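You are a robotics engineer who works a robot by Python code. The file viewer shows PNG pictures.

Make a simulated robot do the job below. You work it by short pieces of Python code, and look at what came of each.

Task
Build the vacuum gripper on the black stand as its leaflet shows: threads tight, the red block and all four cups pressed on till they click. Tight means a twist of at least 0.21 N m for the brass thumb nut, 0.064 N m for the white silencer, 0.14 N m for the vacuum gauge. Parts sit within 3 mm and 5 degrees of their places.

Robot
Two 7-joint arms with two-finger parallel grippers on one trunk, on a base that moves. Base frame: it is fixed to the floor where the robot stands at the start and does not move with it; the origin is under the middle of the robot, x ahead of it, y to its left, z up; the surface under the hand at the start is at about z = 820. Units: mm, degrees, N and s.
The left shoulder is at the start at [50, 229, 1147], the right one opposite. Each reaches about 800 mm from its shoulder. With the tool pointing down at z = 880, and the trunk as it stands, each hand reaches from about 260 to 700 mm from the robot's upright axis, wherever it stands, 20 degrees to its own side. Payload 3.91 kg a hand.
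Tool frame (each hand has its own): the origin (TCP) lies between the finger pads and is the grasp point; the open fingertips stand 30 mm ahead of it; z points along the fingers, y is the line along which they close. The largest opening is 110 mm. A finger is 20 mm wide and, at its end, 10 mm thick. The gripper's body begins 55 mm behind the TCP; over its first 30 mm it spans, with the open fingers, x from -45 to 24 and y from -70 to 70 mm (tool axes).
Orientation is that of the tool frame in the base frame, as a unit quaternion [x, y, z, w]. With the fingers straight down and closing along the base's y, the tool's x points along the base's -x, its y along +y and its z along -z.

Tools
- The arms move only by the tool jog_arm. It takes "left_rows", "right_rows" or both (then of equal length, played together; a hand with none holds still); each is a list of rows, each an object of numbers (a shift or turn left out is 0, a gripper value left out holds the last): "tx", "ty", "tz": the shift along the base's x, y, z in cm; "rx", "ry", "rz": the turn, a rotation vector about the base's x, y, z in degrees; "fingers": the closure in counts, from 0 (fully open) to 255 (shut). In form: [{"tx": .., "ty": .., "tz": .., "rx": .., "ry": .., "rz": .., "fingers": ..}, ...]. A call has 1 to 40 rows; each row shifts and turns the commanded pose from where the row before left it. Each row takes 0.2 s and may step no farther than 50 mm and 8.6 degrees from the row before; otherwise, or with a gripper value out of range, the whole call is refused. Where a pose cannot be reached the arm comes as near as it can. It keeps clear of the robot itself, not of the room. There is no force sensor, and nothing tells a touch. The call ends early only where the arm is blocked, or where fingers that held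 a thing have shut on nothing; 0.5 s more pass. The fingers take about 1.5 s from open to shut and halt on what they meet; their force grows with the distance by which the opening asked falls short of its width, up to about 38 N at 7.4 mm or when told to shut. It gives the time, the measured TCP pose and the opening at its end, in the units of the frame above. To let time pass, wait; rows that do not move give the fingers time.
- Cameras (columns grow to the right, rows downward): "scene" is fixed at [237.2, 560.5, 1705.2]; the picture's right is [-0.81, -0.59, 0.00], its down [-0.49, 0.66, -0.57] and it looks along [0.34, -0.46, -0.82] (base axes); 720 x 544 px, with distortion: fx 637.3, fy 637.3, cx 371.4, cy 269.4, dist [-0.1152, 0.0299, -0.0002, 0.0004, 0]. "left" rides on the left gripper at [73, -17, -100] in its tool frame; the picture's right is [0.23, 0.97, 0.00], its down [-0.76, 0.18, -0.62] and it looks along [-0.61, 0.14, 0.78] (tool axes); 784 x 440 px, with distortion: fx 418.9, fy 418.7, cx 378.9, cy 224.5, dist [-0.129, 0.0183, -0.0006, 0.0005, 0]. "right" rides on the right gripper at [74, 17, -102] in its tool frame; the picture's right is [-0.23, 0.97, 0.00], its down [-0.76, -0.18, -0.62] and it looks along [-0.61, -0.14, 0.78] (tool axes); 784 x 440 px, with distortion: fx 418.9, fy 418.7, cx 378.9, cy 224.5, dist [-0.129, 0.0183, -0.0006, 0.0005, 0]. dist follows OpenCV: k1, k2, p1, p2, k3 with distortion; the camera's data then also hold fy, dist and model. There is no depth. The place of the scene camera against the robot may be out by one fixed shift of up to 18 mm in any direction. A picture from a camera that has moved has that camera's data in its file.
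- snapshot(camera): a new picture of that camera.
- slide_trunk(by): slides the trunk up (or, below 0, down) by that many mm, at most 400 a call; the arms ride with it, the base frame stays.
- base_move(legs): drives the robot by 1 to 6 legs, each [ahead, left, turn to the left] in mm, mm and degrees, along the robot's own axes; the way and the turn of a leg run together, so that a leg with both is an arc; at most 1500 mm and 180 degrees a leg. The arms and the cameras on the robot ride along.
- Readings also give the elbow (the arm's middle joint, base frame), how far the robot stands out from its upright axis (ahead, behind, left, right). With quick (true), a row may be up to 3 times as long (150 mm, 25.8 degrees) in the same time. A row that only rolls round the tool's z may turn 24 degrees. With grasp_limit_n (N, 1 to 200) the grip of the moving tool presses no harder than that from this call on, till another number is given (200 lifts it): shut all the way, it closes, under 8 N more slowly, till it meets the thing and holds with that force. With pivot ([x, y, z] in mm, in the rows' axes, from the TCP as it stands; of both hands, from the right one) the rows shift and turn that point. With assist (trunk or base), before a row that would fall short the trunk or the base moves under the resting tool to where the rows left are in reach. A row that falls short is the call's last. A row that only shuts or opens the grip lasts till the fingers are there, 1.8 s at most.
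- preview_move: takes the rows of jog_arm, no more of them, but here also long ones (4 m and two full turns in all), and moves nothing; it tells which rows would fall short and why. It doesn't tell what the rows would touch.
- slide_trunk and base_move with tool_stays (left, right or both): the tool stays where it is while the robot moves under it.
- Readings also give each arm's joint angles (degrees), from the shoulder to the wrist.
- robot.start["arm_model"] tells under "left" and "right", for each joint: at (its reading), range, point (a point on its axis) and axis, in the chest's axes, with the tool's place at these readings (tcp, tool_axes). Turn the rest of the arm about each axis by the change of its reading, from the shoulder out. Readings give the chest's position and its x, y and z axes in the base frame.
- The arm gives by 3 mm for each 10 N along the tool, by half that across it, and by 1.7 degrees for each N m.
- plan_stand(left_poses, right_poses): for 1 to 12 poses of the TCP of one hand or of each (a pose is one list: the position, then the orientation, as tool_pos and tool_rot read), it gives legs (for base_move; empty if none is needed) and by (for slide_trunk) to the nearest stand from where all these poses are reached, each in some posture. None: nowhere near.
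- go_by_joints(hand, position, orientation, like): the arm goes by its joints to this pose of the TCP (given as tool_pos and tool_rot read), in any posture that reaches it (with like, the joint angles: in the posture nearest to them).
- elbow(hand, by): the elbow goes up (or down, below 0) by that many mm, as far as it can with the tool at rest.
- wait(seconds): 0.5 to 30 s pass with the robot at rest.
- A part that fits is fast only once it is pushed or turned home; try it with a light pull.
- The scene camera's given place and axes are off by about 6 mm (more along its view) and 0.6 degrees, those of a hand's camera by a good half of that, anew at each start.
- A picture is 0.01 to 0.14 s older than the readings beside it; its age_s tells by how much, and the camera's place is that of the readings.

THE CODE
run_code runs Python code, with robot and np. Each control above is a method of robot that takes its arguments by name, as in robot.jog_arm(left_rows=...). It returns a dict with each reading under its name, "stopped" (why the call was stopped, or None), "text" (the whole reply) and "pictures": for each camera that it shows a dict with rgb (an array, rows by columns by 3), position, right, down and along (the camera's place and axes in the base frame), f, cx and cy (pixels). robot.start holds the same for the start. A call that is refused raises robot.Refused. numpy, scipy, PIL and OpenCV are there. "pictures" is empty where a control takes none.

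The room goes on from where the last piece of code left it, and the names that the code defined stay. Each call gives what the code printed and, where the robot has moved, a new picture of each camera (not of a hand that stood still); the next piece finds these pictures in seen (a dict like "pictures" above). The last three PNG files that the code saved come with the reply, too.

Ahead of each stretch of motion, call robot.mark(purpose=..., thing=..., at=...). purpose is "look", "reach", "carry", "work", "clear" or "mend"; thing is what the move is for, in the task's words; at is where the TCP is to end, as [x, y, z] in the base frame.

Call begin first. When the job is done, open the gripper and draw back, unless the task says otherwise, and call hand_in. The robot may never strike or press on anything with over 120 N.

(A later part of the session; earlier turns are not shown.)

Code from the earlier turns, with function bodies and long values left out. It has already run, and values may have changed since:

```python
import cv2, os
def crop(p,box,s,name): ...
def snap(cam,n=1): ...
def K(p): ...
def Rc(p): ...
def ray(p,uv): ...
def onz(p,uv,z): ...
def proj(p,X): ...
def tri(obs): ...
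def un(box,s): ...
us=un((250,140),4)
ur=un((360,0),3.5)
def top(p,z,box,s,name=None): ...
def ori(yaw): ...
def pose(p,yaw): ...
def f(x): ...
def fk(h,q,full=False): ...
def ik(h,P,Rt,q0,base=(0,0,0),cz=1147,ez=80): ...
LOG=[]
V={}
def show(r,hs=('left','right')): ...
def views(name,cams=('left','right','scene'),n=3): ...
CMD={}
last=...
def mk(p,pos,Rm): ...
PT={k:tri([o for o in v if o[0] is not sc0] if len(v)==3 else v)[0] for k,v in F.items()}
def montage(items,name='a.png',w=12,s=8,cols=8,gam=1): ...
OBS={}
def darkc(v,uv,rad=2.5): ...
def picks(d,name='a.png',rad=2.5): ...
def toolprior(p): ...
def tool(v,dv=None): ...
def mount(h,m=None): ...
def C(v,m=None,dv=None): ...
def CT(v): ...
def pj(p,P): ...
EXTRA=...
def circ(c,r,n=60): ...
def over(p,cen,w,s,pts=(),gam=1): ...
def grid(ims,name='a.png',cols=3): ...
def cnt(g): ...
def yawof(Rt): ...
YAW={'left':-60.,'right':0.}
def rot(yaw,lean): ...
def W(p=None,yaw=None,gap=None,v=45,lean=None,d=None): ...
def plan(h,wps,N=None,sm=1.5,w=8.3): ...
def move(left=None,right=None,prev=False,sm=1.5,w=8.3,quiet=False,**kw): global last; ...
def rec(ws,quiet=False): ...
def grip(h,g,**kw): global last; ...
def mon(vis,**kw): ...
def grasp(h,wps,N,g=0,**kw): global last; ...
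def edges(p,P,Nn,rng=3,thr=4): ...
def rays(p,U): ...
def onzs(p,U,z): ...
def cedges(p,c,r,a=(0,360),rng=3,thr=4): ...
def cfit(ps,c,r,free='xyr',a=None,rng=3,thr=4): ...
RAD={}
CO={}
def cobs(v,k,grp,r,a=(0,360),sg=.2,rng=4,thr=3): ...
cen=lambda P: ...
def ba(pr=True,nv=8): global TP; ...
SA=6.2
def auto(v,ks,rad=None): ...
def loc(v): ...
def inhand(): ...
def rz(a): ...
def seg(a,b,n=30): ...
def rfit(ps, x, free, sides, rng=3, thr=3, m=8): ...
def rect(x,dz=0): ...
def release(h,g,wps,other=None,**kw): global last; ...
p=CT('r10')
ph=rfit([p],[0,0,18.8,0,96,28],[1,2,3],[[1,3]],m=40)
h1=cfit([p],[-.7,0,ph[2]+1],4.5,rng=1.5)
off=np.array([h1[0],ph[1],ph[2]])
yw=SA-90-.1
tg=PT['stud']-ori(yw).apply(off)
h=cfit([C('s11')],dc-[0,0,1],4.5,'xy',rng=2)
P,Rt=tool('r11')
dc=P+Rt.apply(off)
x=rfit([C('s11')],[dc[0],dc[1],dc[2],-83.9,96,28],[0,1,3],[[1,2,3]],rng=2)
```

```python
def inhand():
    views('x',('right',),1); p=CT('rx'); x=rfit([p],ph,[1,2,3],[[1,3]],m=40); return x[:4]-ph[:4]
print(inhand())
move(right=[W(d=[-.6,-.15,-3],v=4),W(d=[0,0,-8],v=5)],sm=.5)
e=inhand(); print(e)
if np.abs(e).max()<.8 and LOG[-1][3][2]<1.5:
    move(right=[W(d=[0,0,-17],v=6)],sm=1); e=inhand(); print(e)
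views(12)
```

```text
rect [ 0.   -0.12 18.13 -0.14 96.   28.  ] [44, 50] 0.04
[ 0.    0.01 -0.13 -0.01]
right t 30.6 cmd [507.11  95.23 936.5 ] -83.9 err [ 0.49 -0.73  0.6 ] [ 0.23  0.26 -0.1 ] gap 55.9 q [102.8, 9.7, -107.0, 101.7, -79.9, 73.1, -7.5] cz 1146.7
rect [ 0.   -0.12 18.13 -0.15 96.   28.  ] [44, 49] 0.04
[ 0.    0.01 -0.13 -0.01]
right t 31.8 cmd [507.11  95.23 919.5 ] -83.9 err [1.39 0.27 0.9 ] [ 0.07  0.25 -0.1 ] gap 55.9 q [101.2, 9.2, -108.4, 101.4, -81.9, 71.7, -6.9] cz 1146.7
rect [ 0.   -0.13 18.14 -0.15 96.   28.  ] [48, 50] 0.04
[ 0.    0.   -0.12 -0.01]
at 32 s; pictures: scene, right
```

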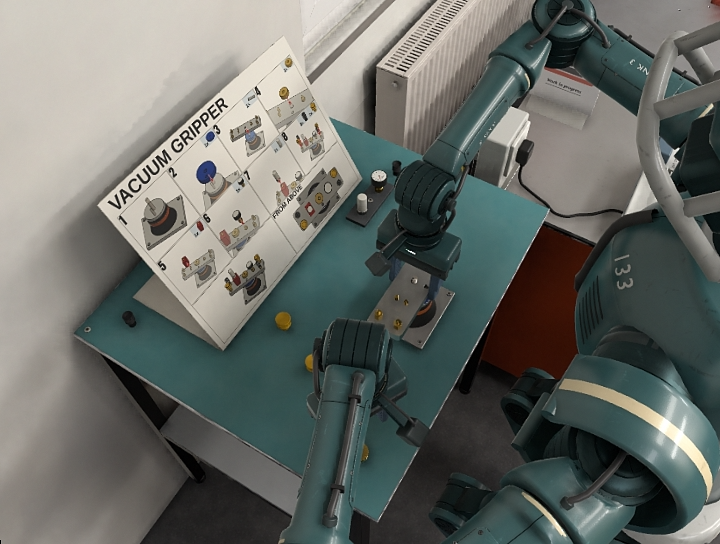

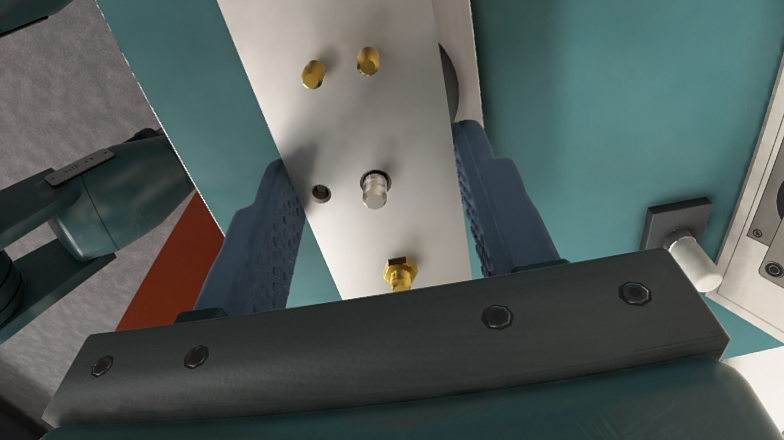

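```python
p=CT('r12')
s_=cfit([p],onz(p,(375,198),8.3),4,'xyr',rng=3); print(s_)
b1=cfit([p],onz(p,(311,80),10),1.9,'xyr',rng=2); b2=cfit([p],onz(p,(368,66),10),1.9,'xyr',rng=2)
PC=np.array([507.55,94.18,900.75])
def onplate(u,v,h=0): return PC+rz(SA).apply([u,v,h])   # u away from robot, v to the left
x=rfit([C('s12'),C('l12')],[*PC,-83.8,96,28],[2,3],[[1,2,3],[2]],rng=2)
x=rfit([C('s12')],[*PC,-83.8,96,28],[2,3],[[1,2,3]],rng=2)
grid([over(p,(350,190),50,5,[circ(s_[:3],s_[3],20)]),over(p,(340,68),50,5,[circ(b1[:3],b1[3],20),circ(b2[:3],b2[3],20),circ([41.3,8,18.2],3,20),circ([41.3,-8,18.2],3,20)]),over(C('l12'),(40,280),60,250/60,[rect(x),rect(x,-14)])])
```

```text
circle [-0.61 -0.22  8.3   3.96] n [84] med 0.11
[-0.61 -0.22  8.3   3.96]
circle [40.74 -8.46 10.    2.08] n [80] med 0.06
circle [40.81  7.67 10.    1.99] n [75] med 0.04
rect [507.55  94.18 903.42 -83.71  96.    28.  ] [39, 17, 37, 7] 0.2
rect [507.55  94.18 903.32 -83.72  96.    28.  ] [40, 17, 36] 0.2
at 32 s; pictures: a.png
```

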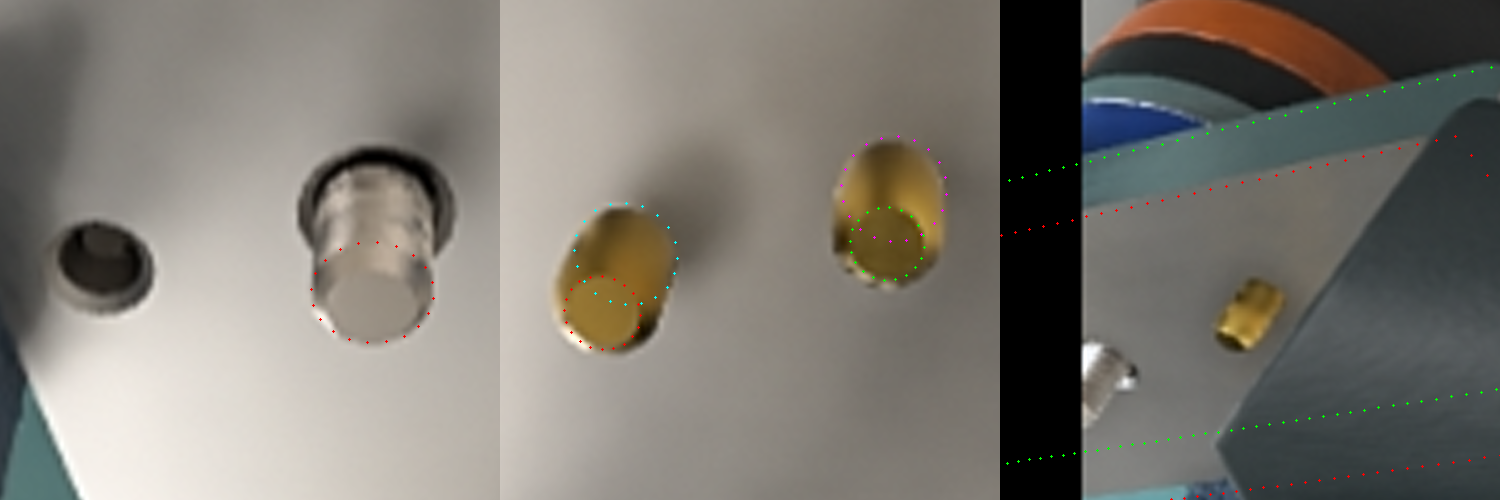

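```python
robot.mark(purpose='clear',thing='grey plate',at=[545,-100,1040])
release('right',72,[W(d=[0,0,55],v=30,yaw=-78),W([545,-100,1040],yaw=35,gap=50)],other=[W([431,339,925],yaw=55,gap=46),W([431,339,880],yaw=78,v=20)])
views(13)
auto('r13',['scr_fr'])
ims=[cobs('l13','nut',None,13.8,rng=4,sg=.6)]
grid(ims,cols=1)
```

```text
right t 36.3 cmd [ 545. -100. 1040.] 35.0 err [ 0.7 -0.7 -0.2] [-0.01 -0.36  0.02] gap 49.5 q [106.1, 45.2, -94.0, 111.0, -77.1, 92.8, -149.3] cz 1147.6
left t 36.3 cmd [431. 339. 880.] 78.0 err [-1.4  0.5  2.5] [-0.12  0.22 -0.02] gap 45.6 q [85.1, 74.5, -103.2, 136.0, 76.2, -78.9, 141.0] cz 1147.6
r13 scr_fr [5.78 1.68]
circle [430.75 339.35 833.58  14.  ] n [90] med 0.16
at 36 s; pictures: scene, right, left, a.png
```

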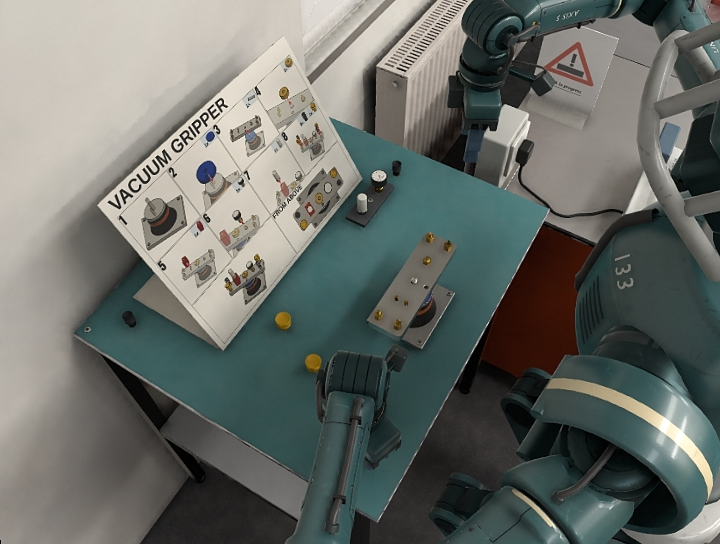

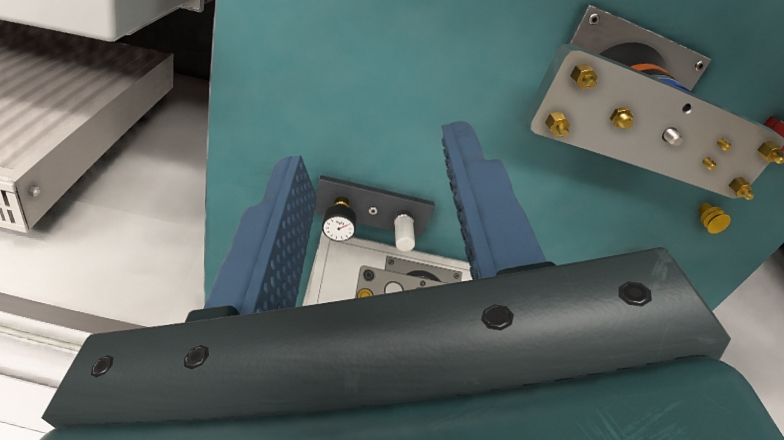

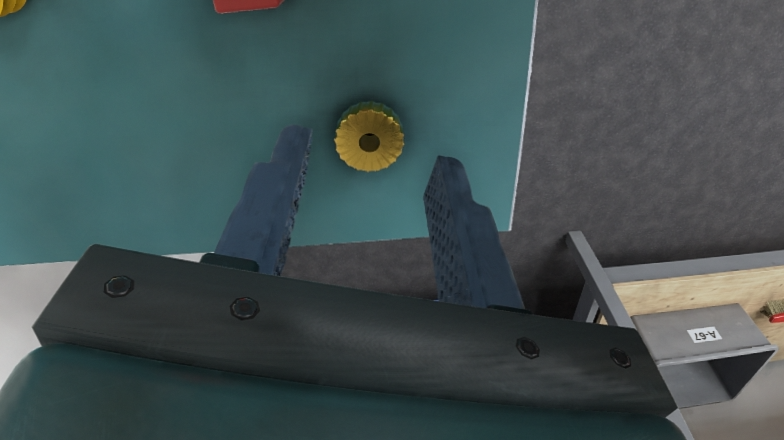

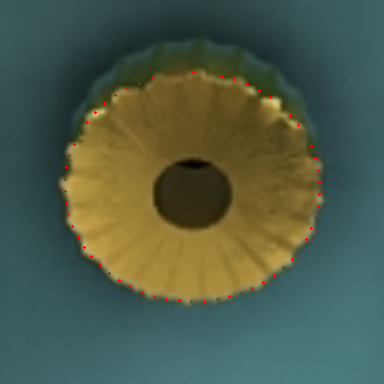

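```python
del OBS['r13','scr_fr']
auto('r13',['scr_nr','scr_nl']); loc('r13')
ims=[cobs(v,'nut','nuth',4.2,rng=2,sg=.25) for v in('l9','l11','l13')]
ims+=[cobs('r13','y1','y',12,sg=.3)]+[cobs(v,'gauge','g',13,rng=2,sg=.3) for v in('r13','r1','r0','s0')]
grid(ims,'b.png',4)
for k,(u,v) in dict(pNL=(-16.5,82),pFL=(16.5,82),pNR=(-16.5,-82),pFR=(16.5,-82)).items(): PT[k]=onplate(u,v,19)
PT['port']=onplate(0,-42,12);PT['bN']=onplate(-8,42,8);PT['bF']=onplate(8,42,8);PT['pinh']=onplate(-20,0,0)
mon({'r13':'hscr sil lps stud port bN bF pNL pFL pNR pFR pinh','s13':'stud port bN bF pNL pFL pNR pFR pinh'},w=16,s=8,cols=6)
```

```text
r13 scr_nr [-0.73 -0.09]
r13 scr_nl [-0.47 -0.22]
r13 d [-0.14  0.35  0.1   0.01  0.01 -0.01] res [ 0.44 -0.16 -0.29  0.19] tool-cmd [ 0.31 -0.83 -0.01] [-0.01 -0.24  0.03]
circle [430.79 338.88 833.58   4.27] n [90] med 0.0
circle [431.06 338.6  833.58   4.25] n [90] med 0.05
circle [430.75 339.67 833.58   4.35] n [90] med 0.04
circle [565.96 271.68 846.35  12.08] n [90] med 0.12
circle [696.28 -76.33 865.13  13.  ] n [90] med 0.09
circle [696.87 -76.24 865.13  13.1 ] n [90] med 0.12
circle [696.74 -76.37 865.13  13.08] n [90] med 0.14
circle [696.57 -75.5  865.13  13.15] n [90] med 0.22
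at 36 s; pictures: b.png, a.png
```

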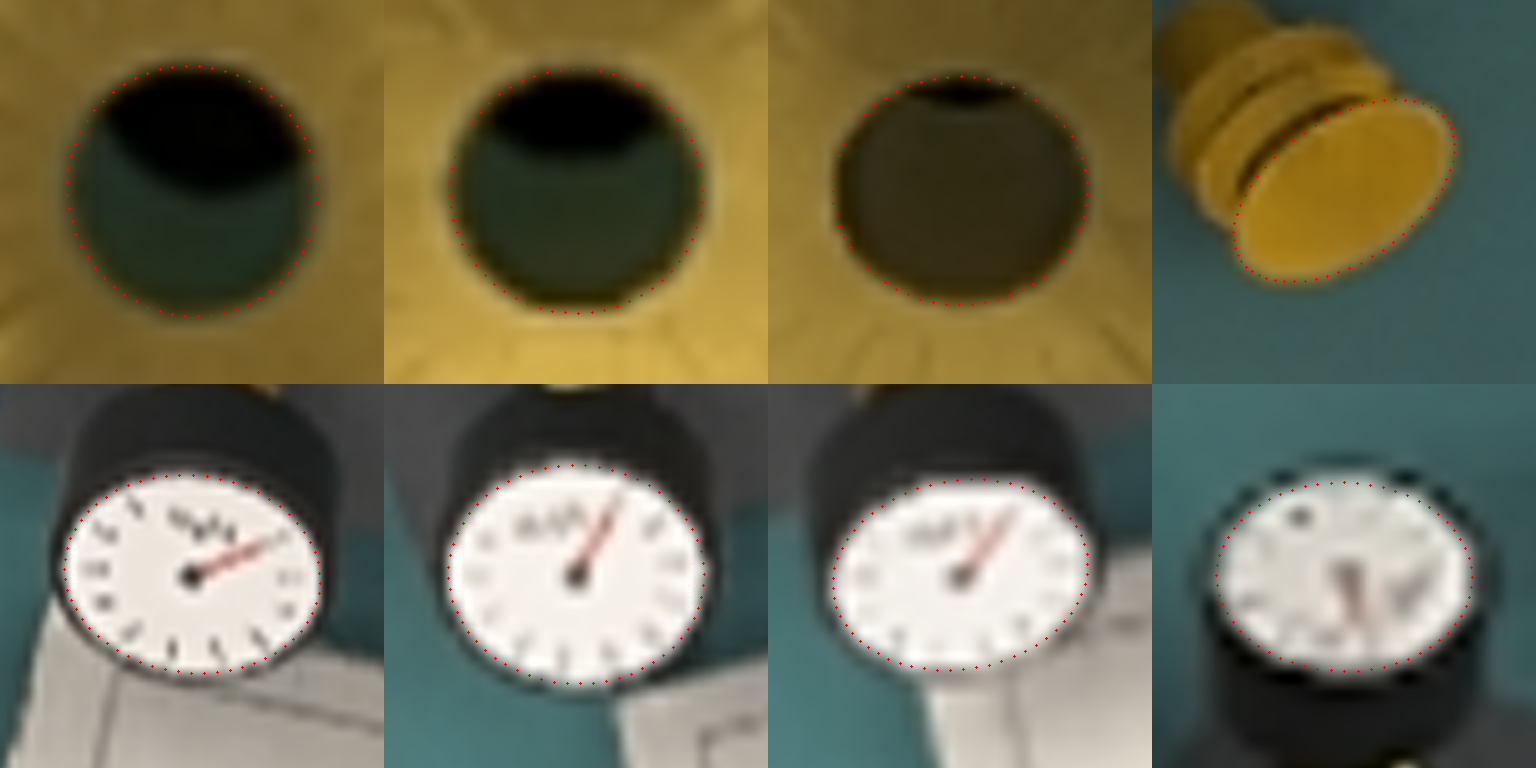

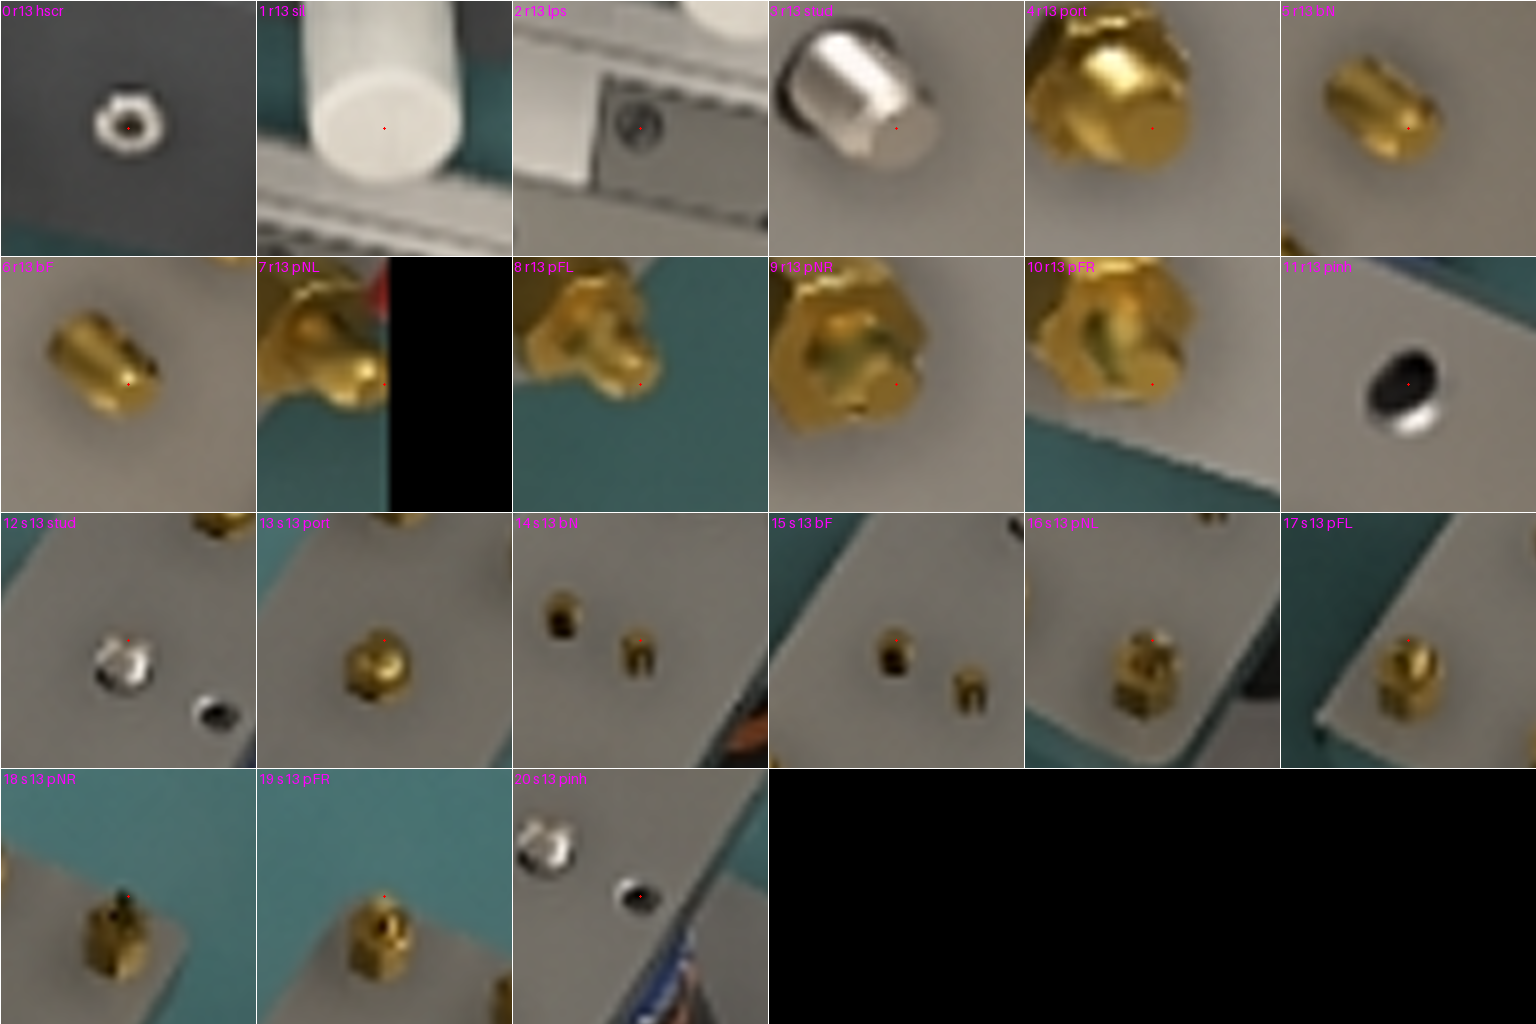

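```python
picks({0:(129,124),1:(385,125),2:(638,125,.3),3:(904,135),11:(1405,393)},rad=3)
del OBS['l8','stud']
ba(['stud','flange','nut','sil','gauge','pinh'],2)
x=rfit([C('r13')],[*PC,-83.8,96,28],[0,1,2,3],[[0,1,3]],rng=2)
e=tool('l13')[0]-CMD['left'][0]
tg=np.r_[PT['nut'][:2]-e[:2]*.8,852.8]
robot.mark(purpose='reach',thing='brass thumb nut',at=[float(v) for v in tg])
grasp('left',[W(tg,v=12)],20,sm=1)
views(14,('left',))
p=CT('l14'); zt=tool('l14')[0][2]-PT['nut'][2]; print(zt)
h1=cfit([p],[0,0,zt],RAD['nuth'],'xyr',rng=5); h2=cfit([p],h1[:3],13.9,'xyr')
```

```text
chi2 85.3 dof 217 [ 9.69 55.49 30.13] {'blue': 29.59, 'fl': 29.5, 'y': 12.07, 'g': 13.09, 'nuth': 4.29}
left [ 5.63  1.06 -7.31 -0.35  0.09 -0.09] [0.36 0.25 0.63 0.07 0.08 0.06]
right [ 0.8   1.86 -0.95  0.03  0.13 -0.01] [0.34 0.26 0.66 0.06 0.07 0.06]
l13 [ 0.04 -0.28 -0.18 -0.   -0.   -0.  ] [430.29 339.07 881.63] ('tool-cmd', array([-0.71,  0.07,  1.63]), array([-0.06,  0.22, -0.02]))
r13 [-0.12  0.16  0.29  0.01 -0.01 -0.  ] [ 545.32 -101.02 1040.19] ('tool-cmd', array([ 0.32, -1.02,  0.19]), array([-0.01, -0.26,  0.04]))
stud [507.58  94.21 911.37] [0.21 0.22 0.78]
flange [507.57  94.15 874.81] [0.21 0.22 0.72]
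nut [430.78 338.93 834.23] [0.3  0.31 0.88]
sil [690.1  -16.99 866.74] [0.51 0.39 0.86]
gauge [697.27 -76.36 864.38] [0.65 0.37 1.01]
pinh [488.4   92.21 900.97] [ 2.41 33.67 36.89]
rect [507.81  94.23 901.45 -83.78  96.    28.  ] [20, 50, 47] 0.06
left t 38.7 cmd [431.35 338.88 852.8 ] 78.0 err [-1.95  1.12  0.1 ] [-0.12  0.22  0.23] gap 26.9 q [81.0, 73.1, -105.0, 134.1, 71.5, -75.4, 142.1] cz 1147.6
19.295080023295327
circle [-0.63  0.07 19.3   4.31] n [90] med 0.04
circle [-0.27 -0.16 19.3  13.88] n [82] med 0.2
at 39 s; pictures: scene, left
```

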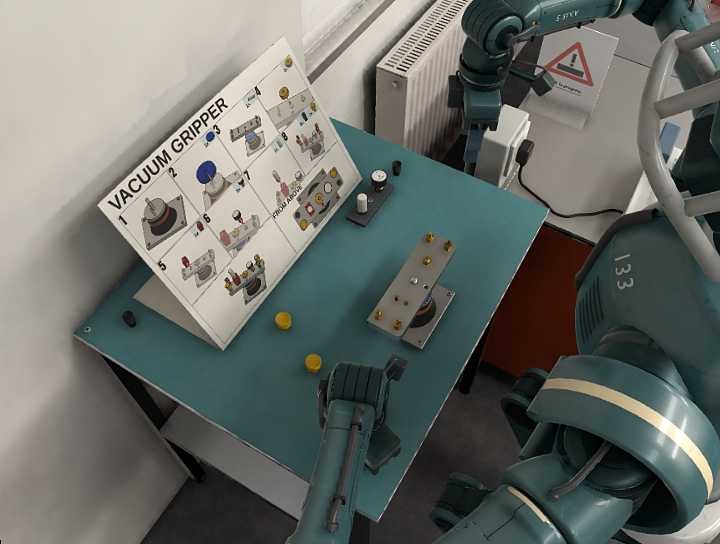

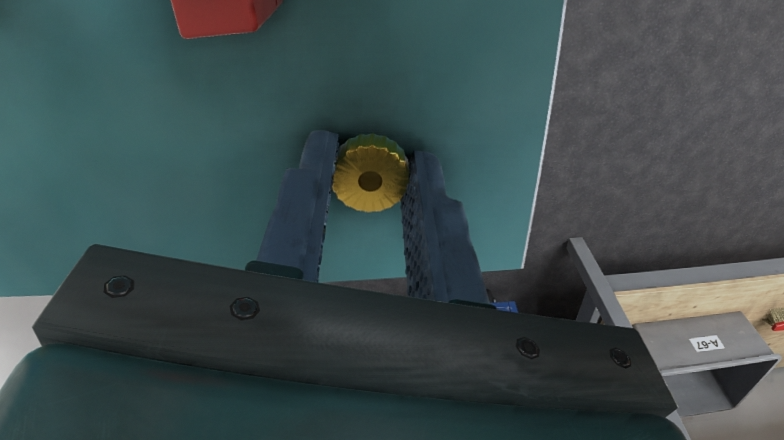

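```python
off=np.array([-.45,0.05,19.1])
tg=PT['stud']-ori(78).apply(off)-[.3,0,0]; tg[2]=950
robot.mark(purpose='carry',thing='brass thumb nut',at=[float(tg[0]),float(tg[1]),941])
move(left=[W(d=[0,0,50],v=30),W([460,260,972]),W([tg[0],tg[1],970]),W(tg,v=12)])
views(15)
mon({'l15':'scr_fr scr_fl scr_nl scr_nr port pinh bN bF'},w=24,s=6,cols=4)
```

```text
left t 41.5 cmd [507.23  93.76 950.  ] 78.0 err [-1.13 -0.26 -2.5 ] [-0.03  0.29  0.23] gap 26.9 q [92.6, 21.2, -94.0, 109.3, 91.6, -86.4, 166.3] cz 1146.1
at 42 s; pictures: scene, left, a.png
```

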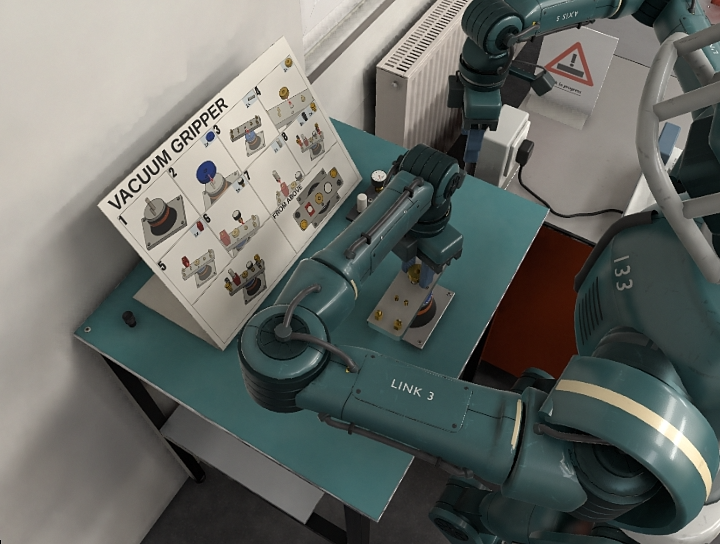

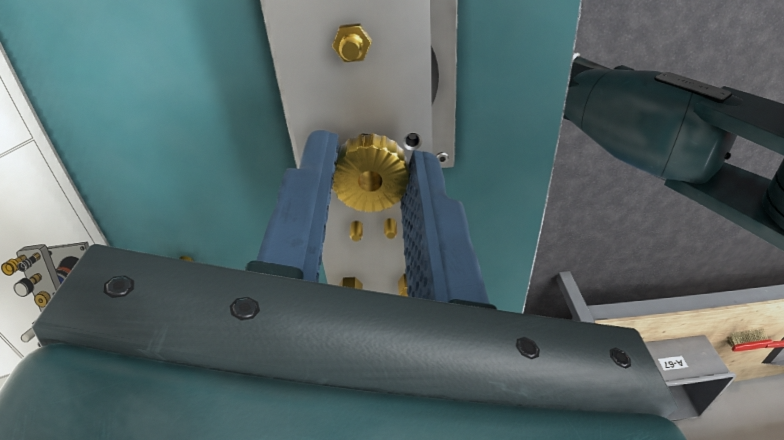

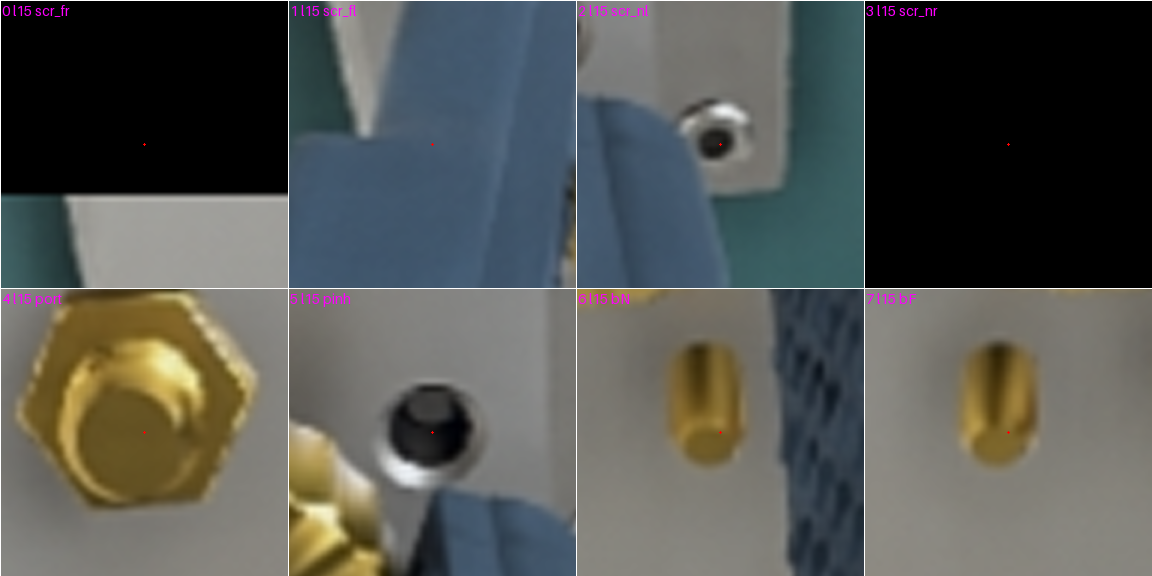

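```python
picks({2:(715,143),4:(133,441,.3),5:(431,436),6:(708,444,.3),7:(998,446,.3)},rad=4)
mon({'r13':'stud port bN bF pNL pFL pNR pFR pinh','s13':'stud port bN bF pinh'},w=12,s=12,cols=5)
```

```text
at 42 s; pictures: a.png
```

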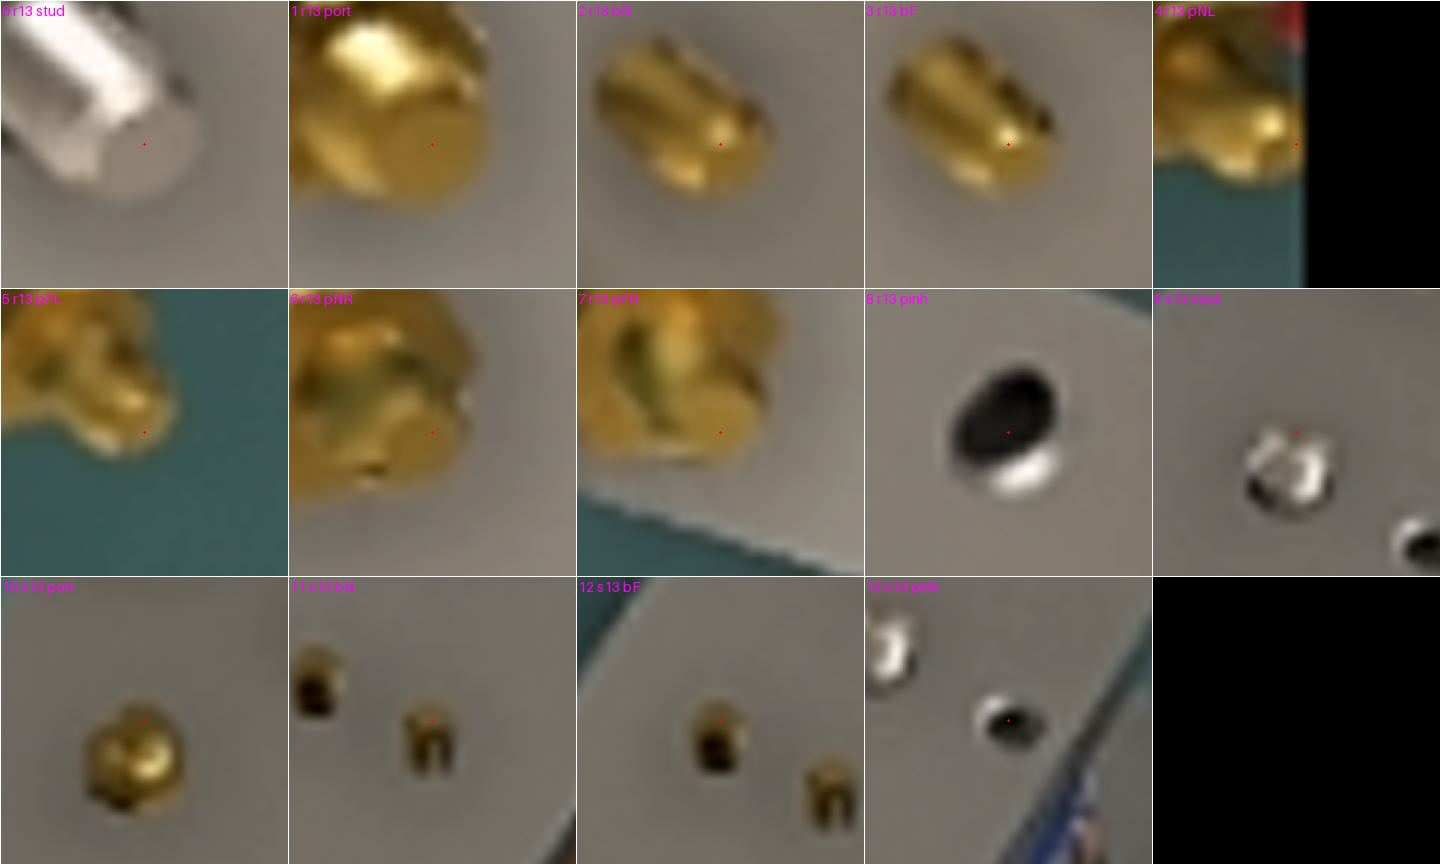

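```python
picks({0:(148,150),1:(431,153),2:(729,160),3:(1016,160),8:(1005,430),10:(142,726,.8),11:(431,722,.8),12:(720,722,.8),13:(1009,722)})
EXTRA.append(lambda P:np.r_[(P['bN'][2]-P['bF'][2])/.1,(P['pinh'][2]-P['flange'][2]-26)/.3,(np.linalg.norm((P['pinh']-P['stud'])[:2])-20)/.3])
ba(['stud','flange','pinh','port','bN','bF'],2)
for k in('pinh','port','bN','bF'): print(k,rz(-SA).apply(PT[k]-PT['stud']))
P,Rt=tool('l15'); dc=P+Rt.apply(off); print(P,dc,dc-PT['stud'])
h2=cfit([CT('l15')],off,13.9,'xyr')
grid([over(C(v),dc,w,250/w,[circ(dc,14),circ(dc-[0,0,10],14),circ(dc-[0,0,15.3],9),circ(PT['stud'],4,20)]) for v,w in(('r15',50),('s15',25))],cols=2)
```

```text
chi2 91.5 dof 235 [ 9.71 55.54 30.14] {'blue': 29.59, 'fl': 29.5, 'y': 12.07, 'g': 13.09, 'nuth': 4.29}
left [ 5.77  0.98 -7.38 -0.37  0.06 -0.1 ] [0.34 0.23 0.63 0.06 0.08 0.06]
right [ 0.92  1.95 -1.04  0.05  0.1  -0.01] [0.33 0.26 0.65 0.06 0.07 0.06]
r13 [-0.22  0.17  0.35  0.01 -0.02 -0.01] [ 545.22 -101.01 1040.25] ('tool-cmd', array([ 0.22, -1.01,  0.25]), array([-0.01, -0.27,  0.03]))
l15 [-0.36 -0.06  0.07  0.01  0.01  0.01] [505.51  93.35 948.64] ('tool-cmd', array([-1.72, -0.4 , -1.36]), array([0.04, 0.33, 0.29]))
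stud [507.66  94.2  911.51] [0.21 0.22 0.77]
flange [507.62  94.14 874.87] [0.2  0.21 0.7 ]
pinh [488.06  92.43 900.87] [0.26 0.37 0.74]
port [512.36  52.89 912.62] [0.27 0.43 1.03]
bN [495.54 135.79 909.42] [0.25 0.64 0.91]
bF [511.35 137.69 909.42] [0.26 0.65 0.91]
pinh [-19.67   0.36 -10.64]
port [  0.22 -41.58   1.11]
bN [-7.55 42.65 -2.09]
bF [ 8.36 42.83 -2.09]
[505.51  93.35 948.64] [505.41  93.87 929.54] [-2.25 -0.34 18.04]
circle [-0.53 -0.05 19.1  13.47] n [76] med 0.16
at 42 s; pictures: a.png
```

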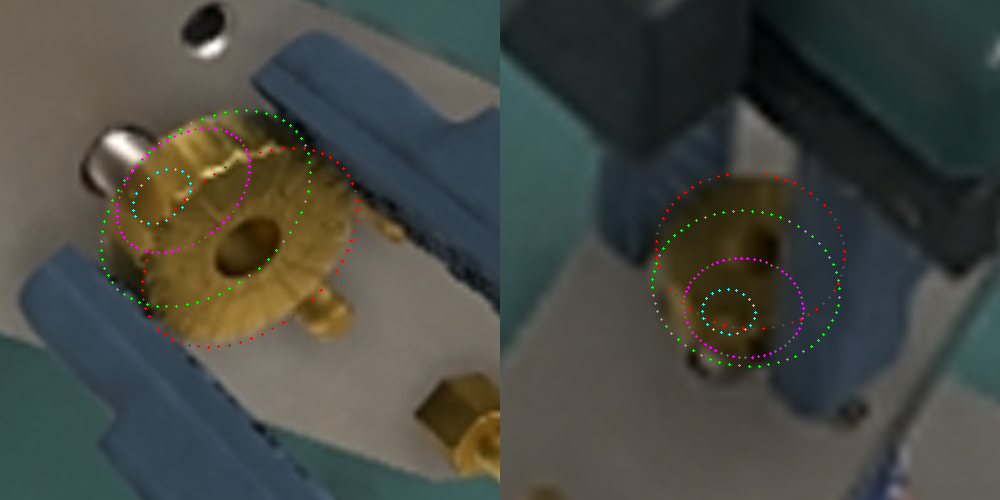

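```python
RC=C('r13')
def fixed(c0,v):
    q=dict(c0);q['rgb']=V[v]['rgb'];return q
def track(v,ref,ks,w=7,rng=4):
    # match top-view patches of landmark k between view ref and view v
    for k in ks:
        X=PT[k]; X0=onz(C(ref),OBS[ref,k][0],X[2]) if (ref,k) in OBS else X; s=8
        a=top(C(ref),X[2],(X0[0]-w,X0[0]+w,X0[1]-w,X0[1]+w),s); b_=top(C(v),X[2],(X[0]-w-rng,X[0]+w+rng,X[1]-w-rng,X[1]+w+rng),s)
        m=cv2.matchTemplate(b_,a,cv2.TM_CCOEFF_NORMED); i,j=np.unravel_index(m.argmax(),m.shape); d=np.array([rng-i/s,rng-j/s,0])
        if m.max()>.75: OBS[v,k]=(pj(C(v),X+d),.35)
        print(' ',k,d[:2],round(float(m.max()),2),end=';')
    print()
def forget(v):
    for k in [k for k in OBS if k[0]==v]: del OBS[k]
    for k in [k for k in CO if k[0]==v]: del CO[k]
print(cfit([fixed(RC,'r15')],dc,4.3,'xy'))
move(left=[W(d=[2.1,.3,-2],v=3)],sm=.5)
views(16); track('l16','l15',['port','pinh','bN','bF','scr_nl'],w=4); loc('l16'); forget('l16')
P,Rt=tool('l16'); dc=P+Rt.apply(off); print(P,dc,dc-PT['stud']); print(cfit([fixed(RC,'r16')],dc,4.3,'xy')[:3]-PT['stud'])
```

```text
circle [504.74  93.38 929.54   4.3 ] n [90] med 0.06
[504.74  93.38 929.54   4.3 ]
left t 42.2 cmd [509.33  94.06 948.  ] 78.0 err [-2.33 -0.06  0.1 ] [-0.03  0.29  0.23] gap 26.9 q [92.4, 21.2, -94.1, 108.9, 91.4, -86.4, 165.8] cz 1146.1
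  port [-0.12  0.25] 0.94;  pinh [-0.12  0.25] 0.96;  bN [0.12 0.25] 0.79;  bF [-0.12  0.38] 0.92;  scr_nl [-0.12  0.  ] 0.83;
l16 d [ 0.08 -0.21 -0.09  0.02 -0.    0.01] res [-0.33 -0.18 -0.2  -0.03  1.32  0.09 -0.29 -0.53 -0.26  0.89] tool-cmd [-1.52 -0.36 -0.81] [-0.02  0.28  0.33]
[507.82  93.7  947.19] [507.73  94.19 928.09] [ 0.08 -0.01 16.58]
circle [507.07  93.88 928.09   4.3 ] n [90] med 0.06
[-0.59 -0.33 16.58]
at 42 s; pictures: scene
```

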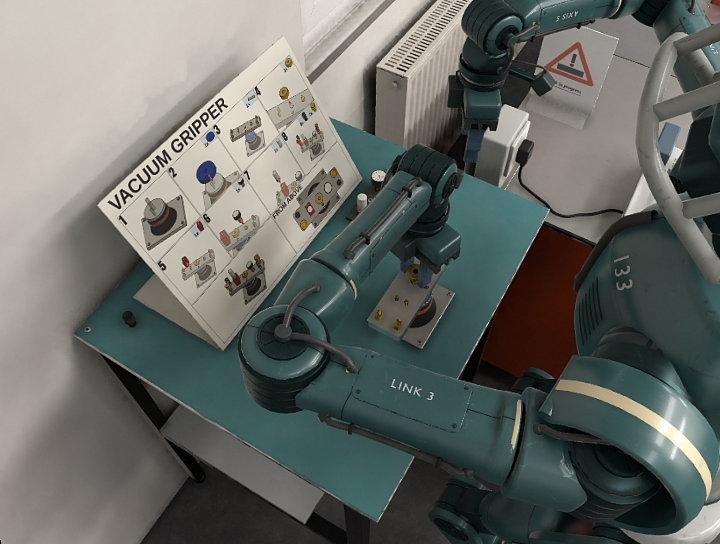

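```python
def st(v,ref='l15',ks=('port','pinh','bN','bF','scr_nl'),w=4):
    track(v,ref,ks,w=w); loc(v); forget(v); P,Rt=tool(v); dc=P+Rt.apply(off); print('part',dc); return dc
move(left=[W(d=[.1,.1,-6],v=3)],sm=.5)
views(17); dc=st('l17'); print(cfit([fixed(RC,'r17')],dc,4.3,'xy')[:3]-PT['stud']); h2=cfit([CT('l17')],off,13.9,'xyr')
```

```text
left t 43.2 cmd [509.43  94.16 942.  ] 78.0 err [-1.53  0.04 -0.5 ] [-0.03  0.29  0.23] gap 26.9 q [91.8, 21.1, -94.5, 108.6, 90.8, -86.0, 165.8] cz 1146.1
  port [0.5  0.38] 0.92;  pinh [0.38 0.38] 0.58;  bN [0.75 0.88] 0.75;  bF [0.5 1. ] 0.91;  scr_nl [0.25 0.38] 0.87;
l17 d [-0.53 -0.17 -0.75  0.01 -0.01  0.01] res [-0.34  0.11  1.88 -0.22 -0.28 -0.8  -0.62  0.88] tool-cmd [-1.4  -0.66 -0.57] [-0.02  0.32  0.3 ]
part [507.93  93.99 922.33]
circle [507.47  93.51 922.33   4.3 ] n [90] med 0.07
[-0.18 -0.69 10.82]
circle [-0.55  0.02 19.1  13.48] n [78] med 0.15
at 43 s; pictures: scene, left
```

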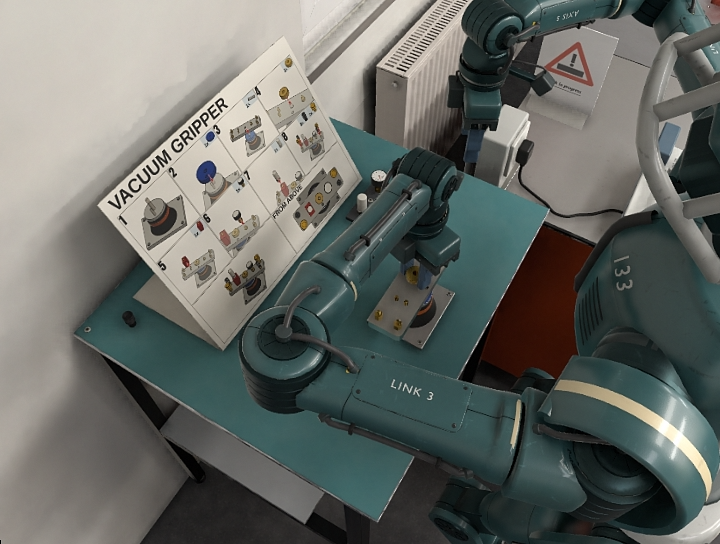

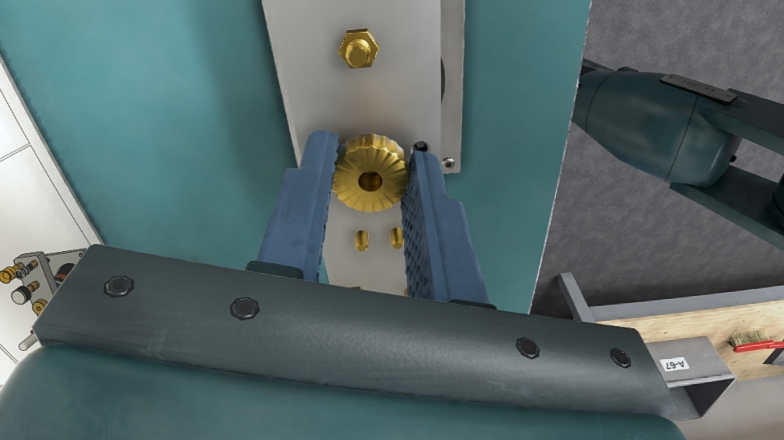

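```python
def nz(v,z): return cfit([fixed(RC,v)],[507.35,93.75,z],4.3,'xz',rng=4)[2]
z17=nz('r17',922.2)
move(left=[W(d=[0,0,-4],v=3)],sm=.5)
views(18); dc=st('l18','l17'); z18=nz('r18',dc[2]); h2=cfit([CT('l18')],off,13.9,'xyr')
```

```text
circle [507.51  93.75 922.1    4.3 ] n [90] med 0.06
left t 43.8 cmd [509.43  94.16 938.  ] 78.0 err [-2.43  1.44  1.6 ] [-0.03  0.29  0.23] gap 26.9 q [91.6, 21.1, -94.6, 108.7, 90.6, -85.8, 165.8] cz 1146.2
  port [0.38 0.75] 0.94;  pinh [0.38 0.62] 0.88;  bN [0.12 1.25] 0.9;  bF [0.38 1.5 ] 0.84;  scr_nl [0.38 1.12] 0.95;
l18 d [-0.35 -0.5  -0.76 -0.03  0.03 -0.01] res [-0.12 -0.15  0.63  1.93 -1.01 -0.23  0.01 -1.31  0.78 -0.51] tool-cmd [-1.69 -0.36  1.69] [0.03 0.32 0.28]
part [507.64  94.31 920.59]
circle [507.22  93.75 920.64   4.3 ] n [90] med 0.06
circle [-0.46  0.04 19.1  13.48] n [82] med 0.14
at 44 s; pictures: scene
```

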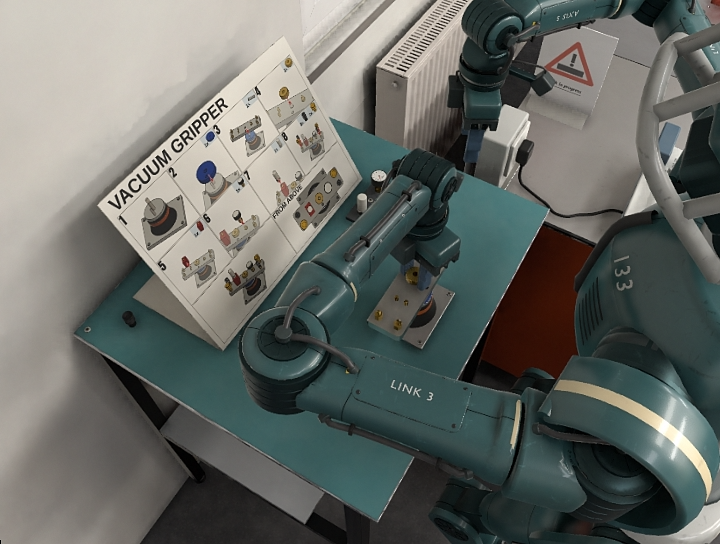

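```python
def turn(h,dyaw,d=(0,0,0),w=20,pre=(),post=(),**kw):
    global last
    rows,s=plan(h,[W(d=d,yaw=YAW[h]+dyaw)],sm=1,w=w)
    t=robot.preview_move(**{h+'_rows':rows})['text']; assert 'fall short' not in t,t
    last=robot.jog_arm(**{h+'_rows':list(pre)+rows+list(post)},**kw)
    CMD[h]=[s[:3].copy(),rot(s[3],s[4:6])]; YAW[h]=s[3]; rec([h])
robot.mark(purpose='work',thing='brass thumb nut',at=[508,94,935])
turn('left',-180,[-.8,.15,-.5])
views(19); z19=nz('r19',919.7); h2=cfit([CT('l19')],off,13.9,'xyr')
grid([over(fixed(RC,v),[507.4,93.8,920],50,5) for v in('r18','r19')],cols=2)
```

```text
left t 46.2 cmd [508.63  94.31 937.5 ] -102.0 err [-1.83 -1.41  2.1 ] [ 0.05 -0.53 -0.02] gap 26.9 q [91.4, 21.1, -94.9, 109.2, 89.4, -85.6, -13.9] cz 1146.4
circle [507.3   93.75 920.51   4.3 ] n [90] med 0.07
circle [-0.45  0.13 19.1  13.48] n [83] med 0.13
at 46 s; pictures: scene, left, a.png
```

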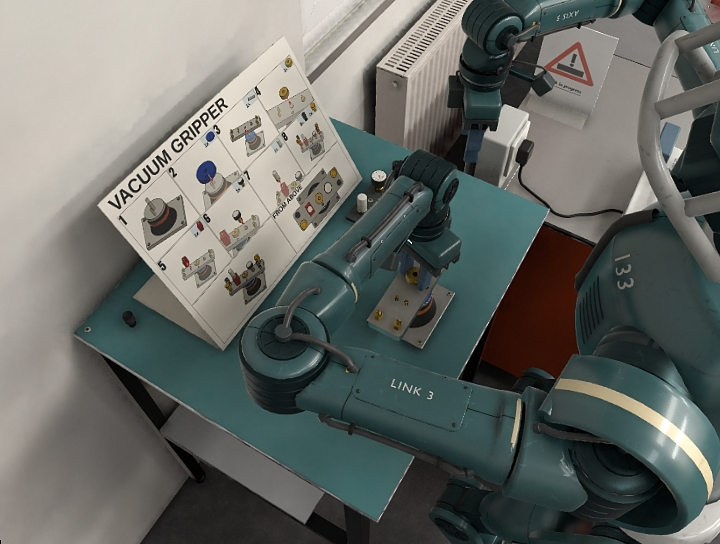

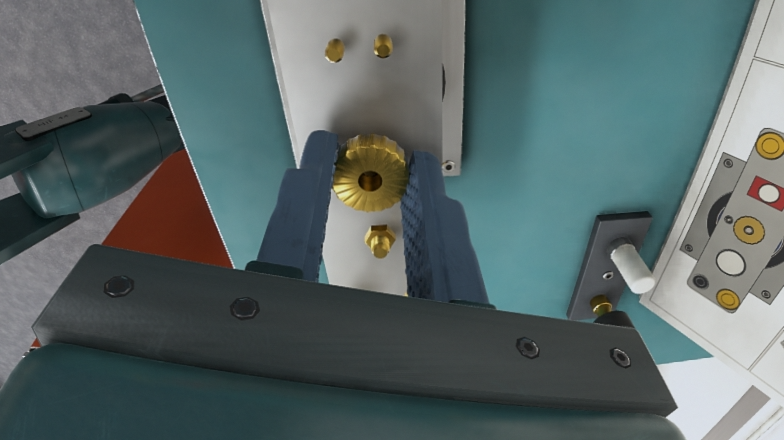

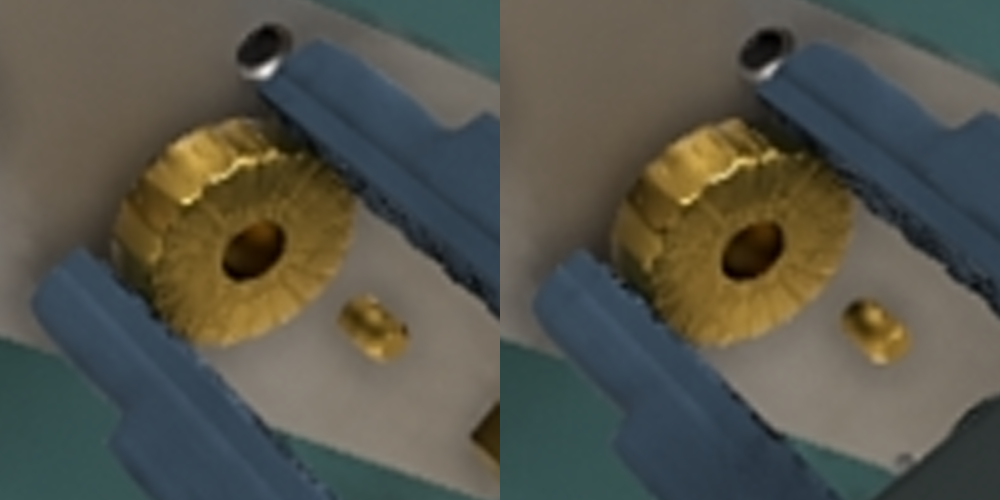

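```python
mon({'l19':'port bN bF scr_fr hscr lps lps2 sil','l18':'port bN bF scr_nl'},w=20,s=8,cols=4)
```

```text
at 46 s; pictures: a.png
```

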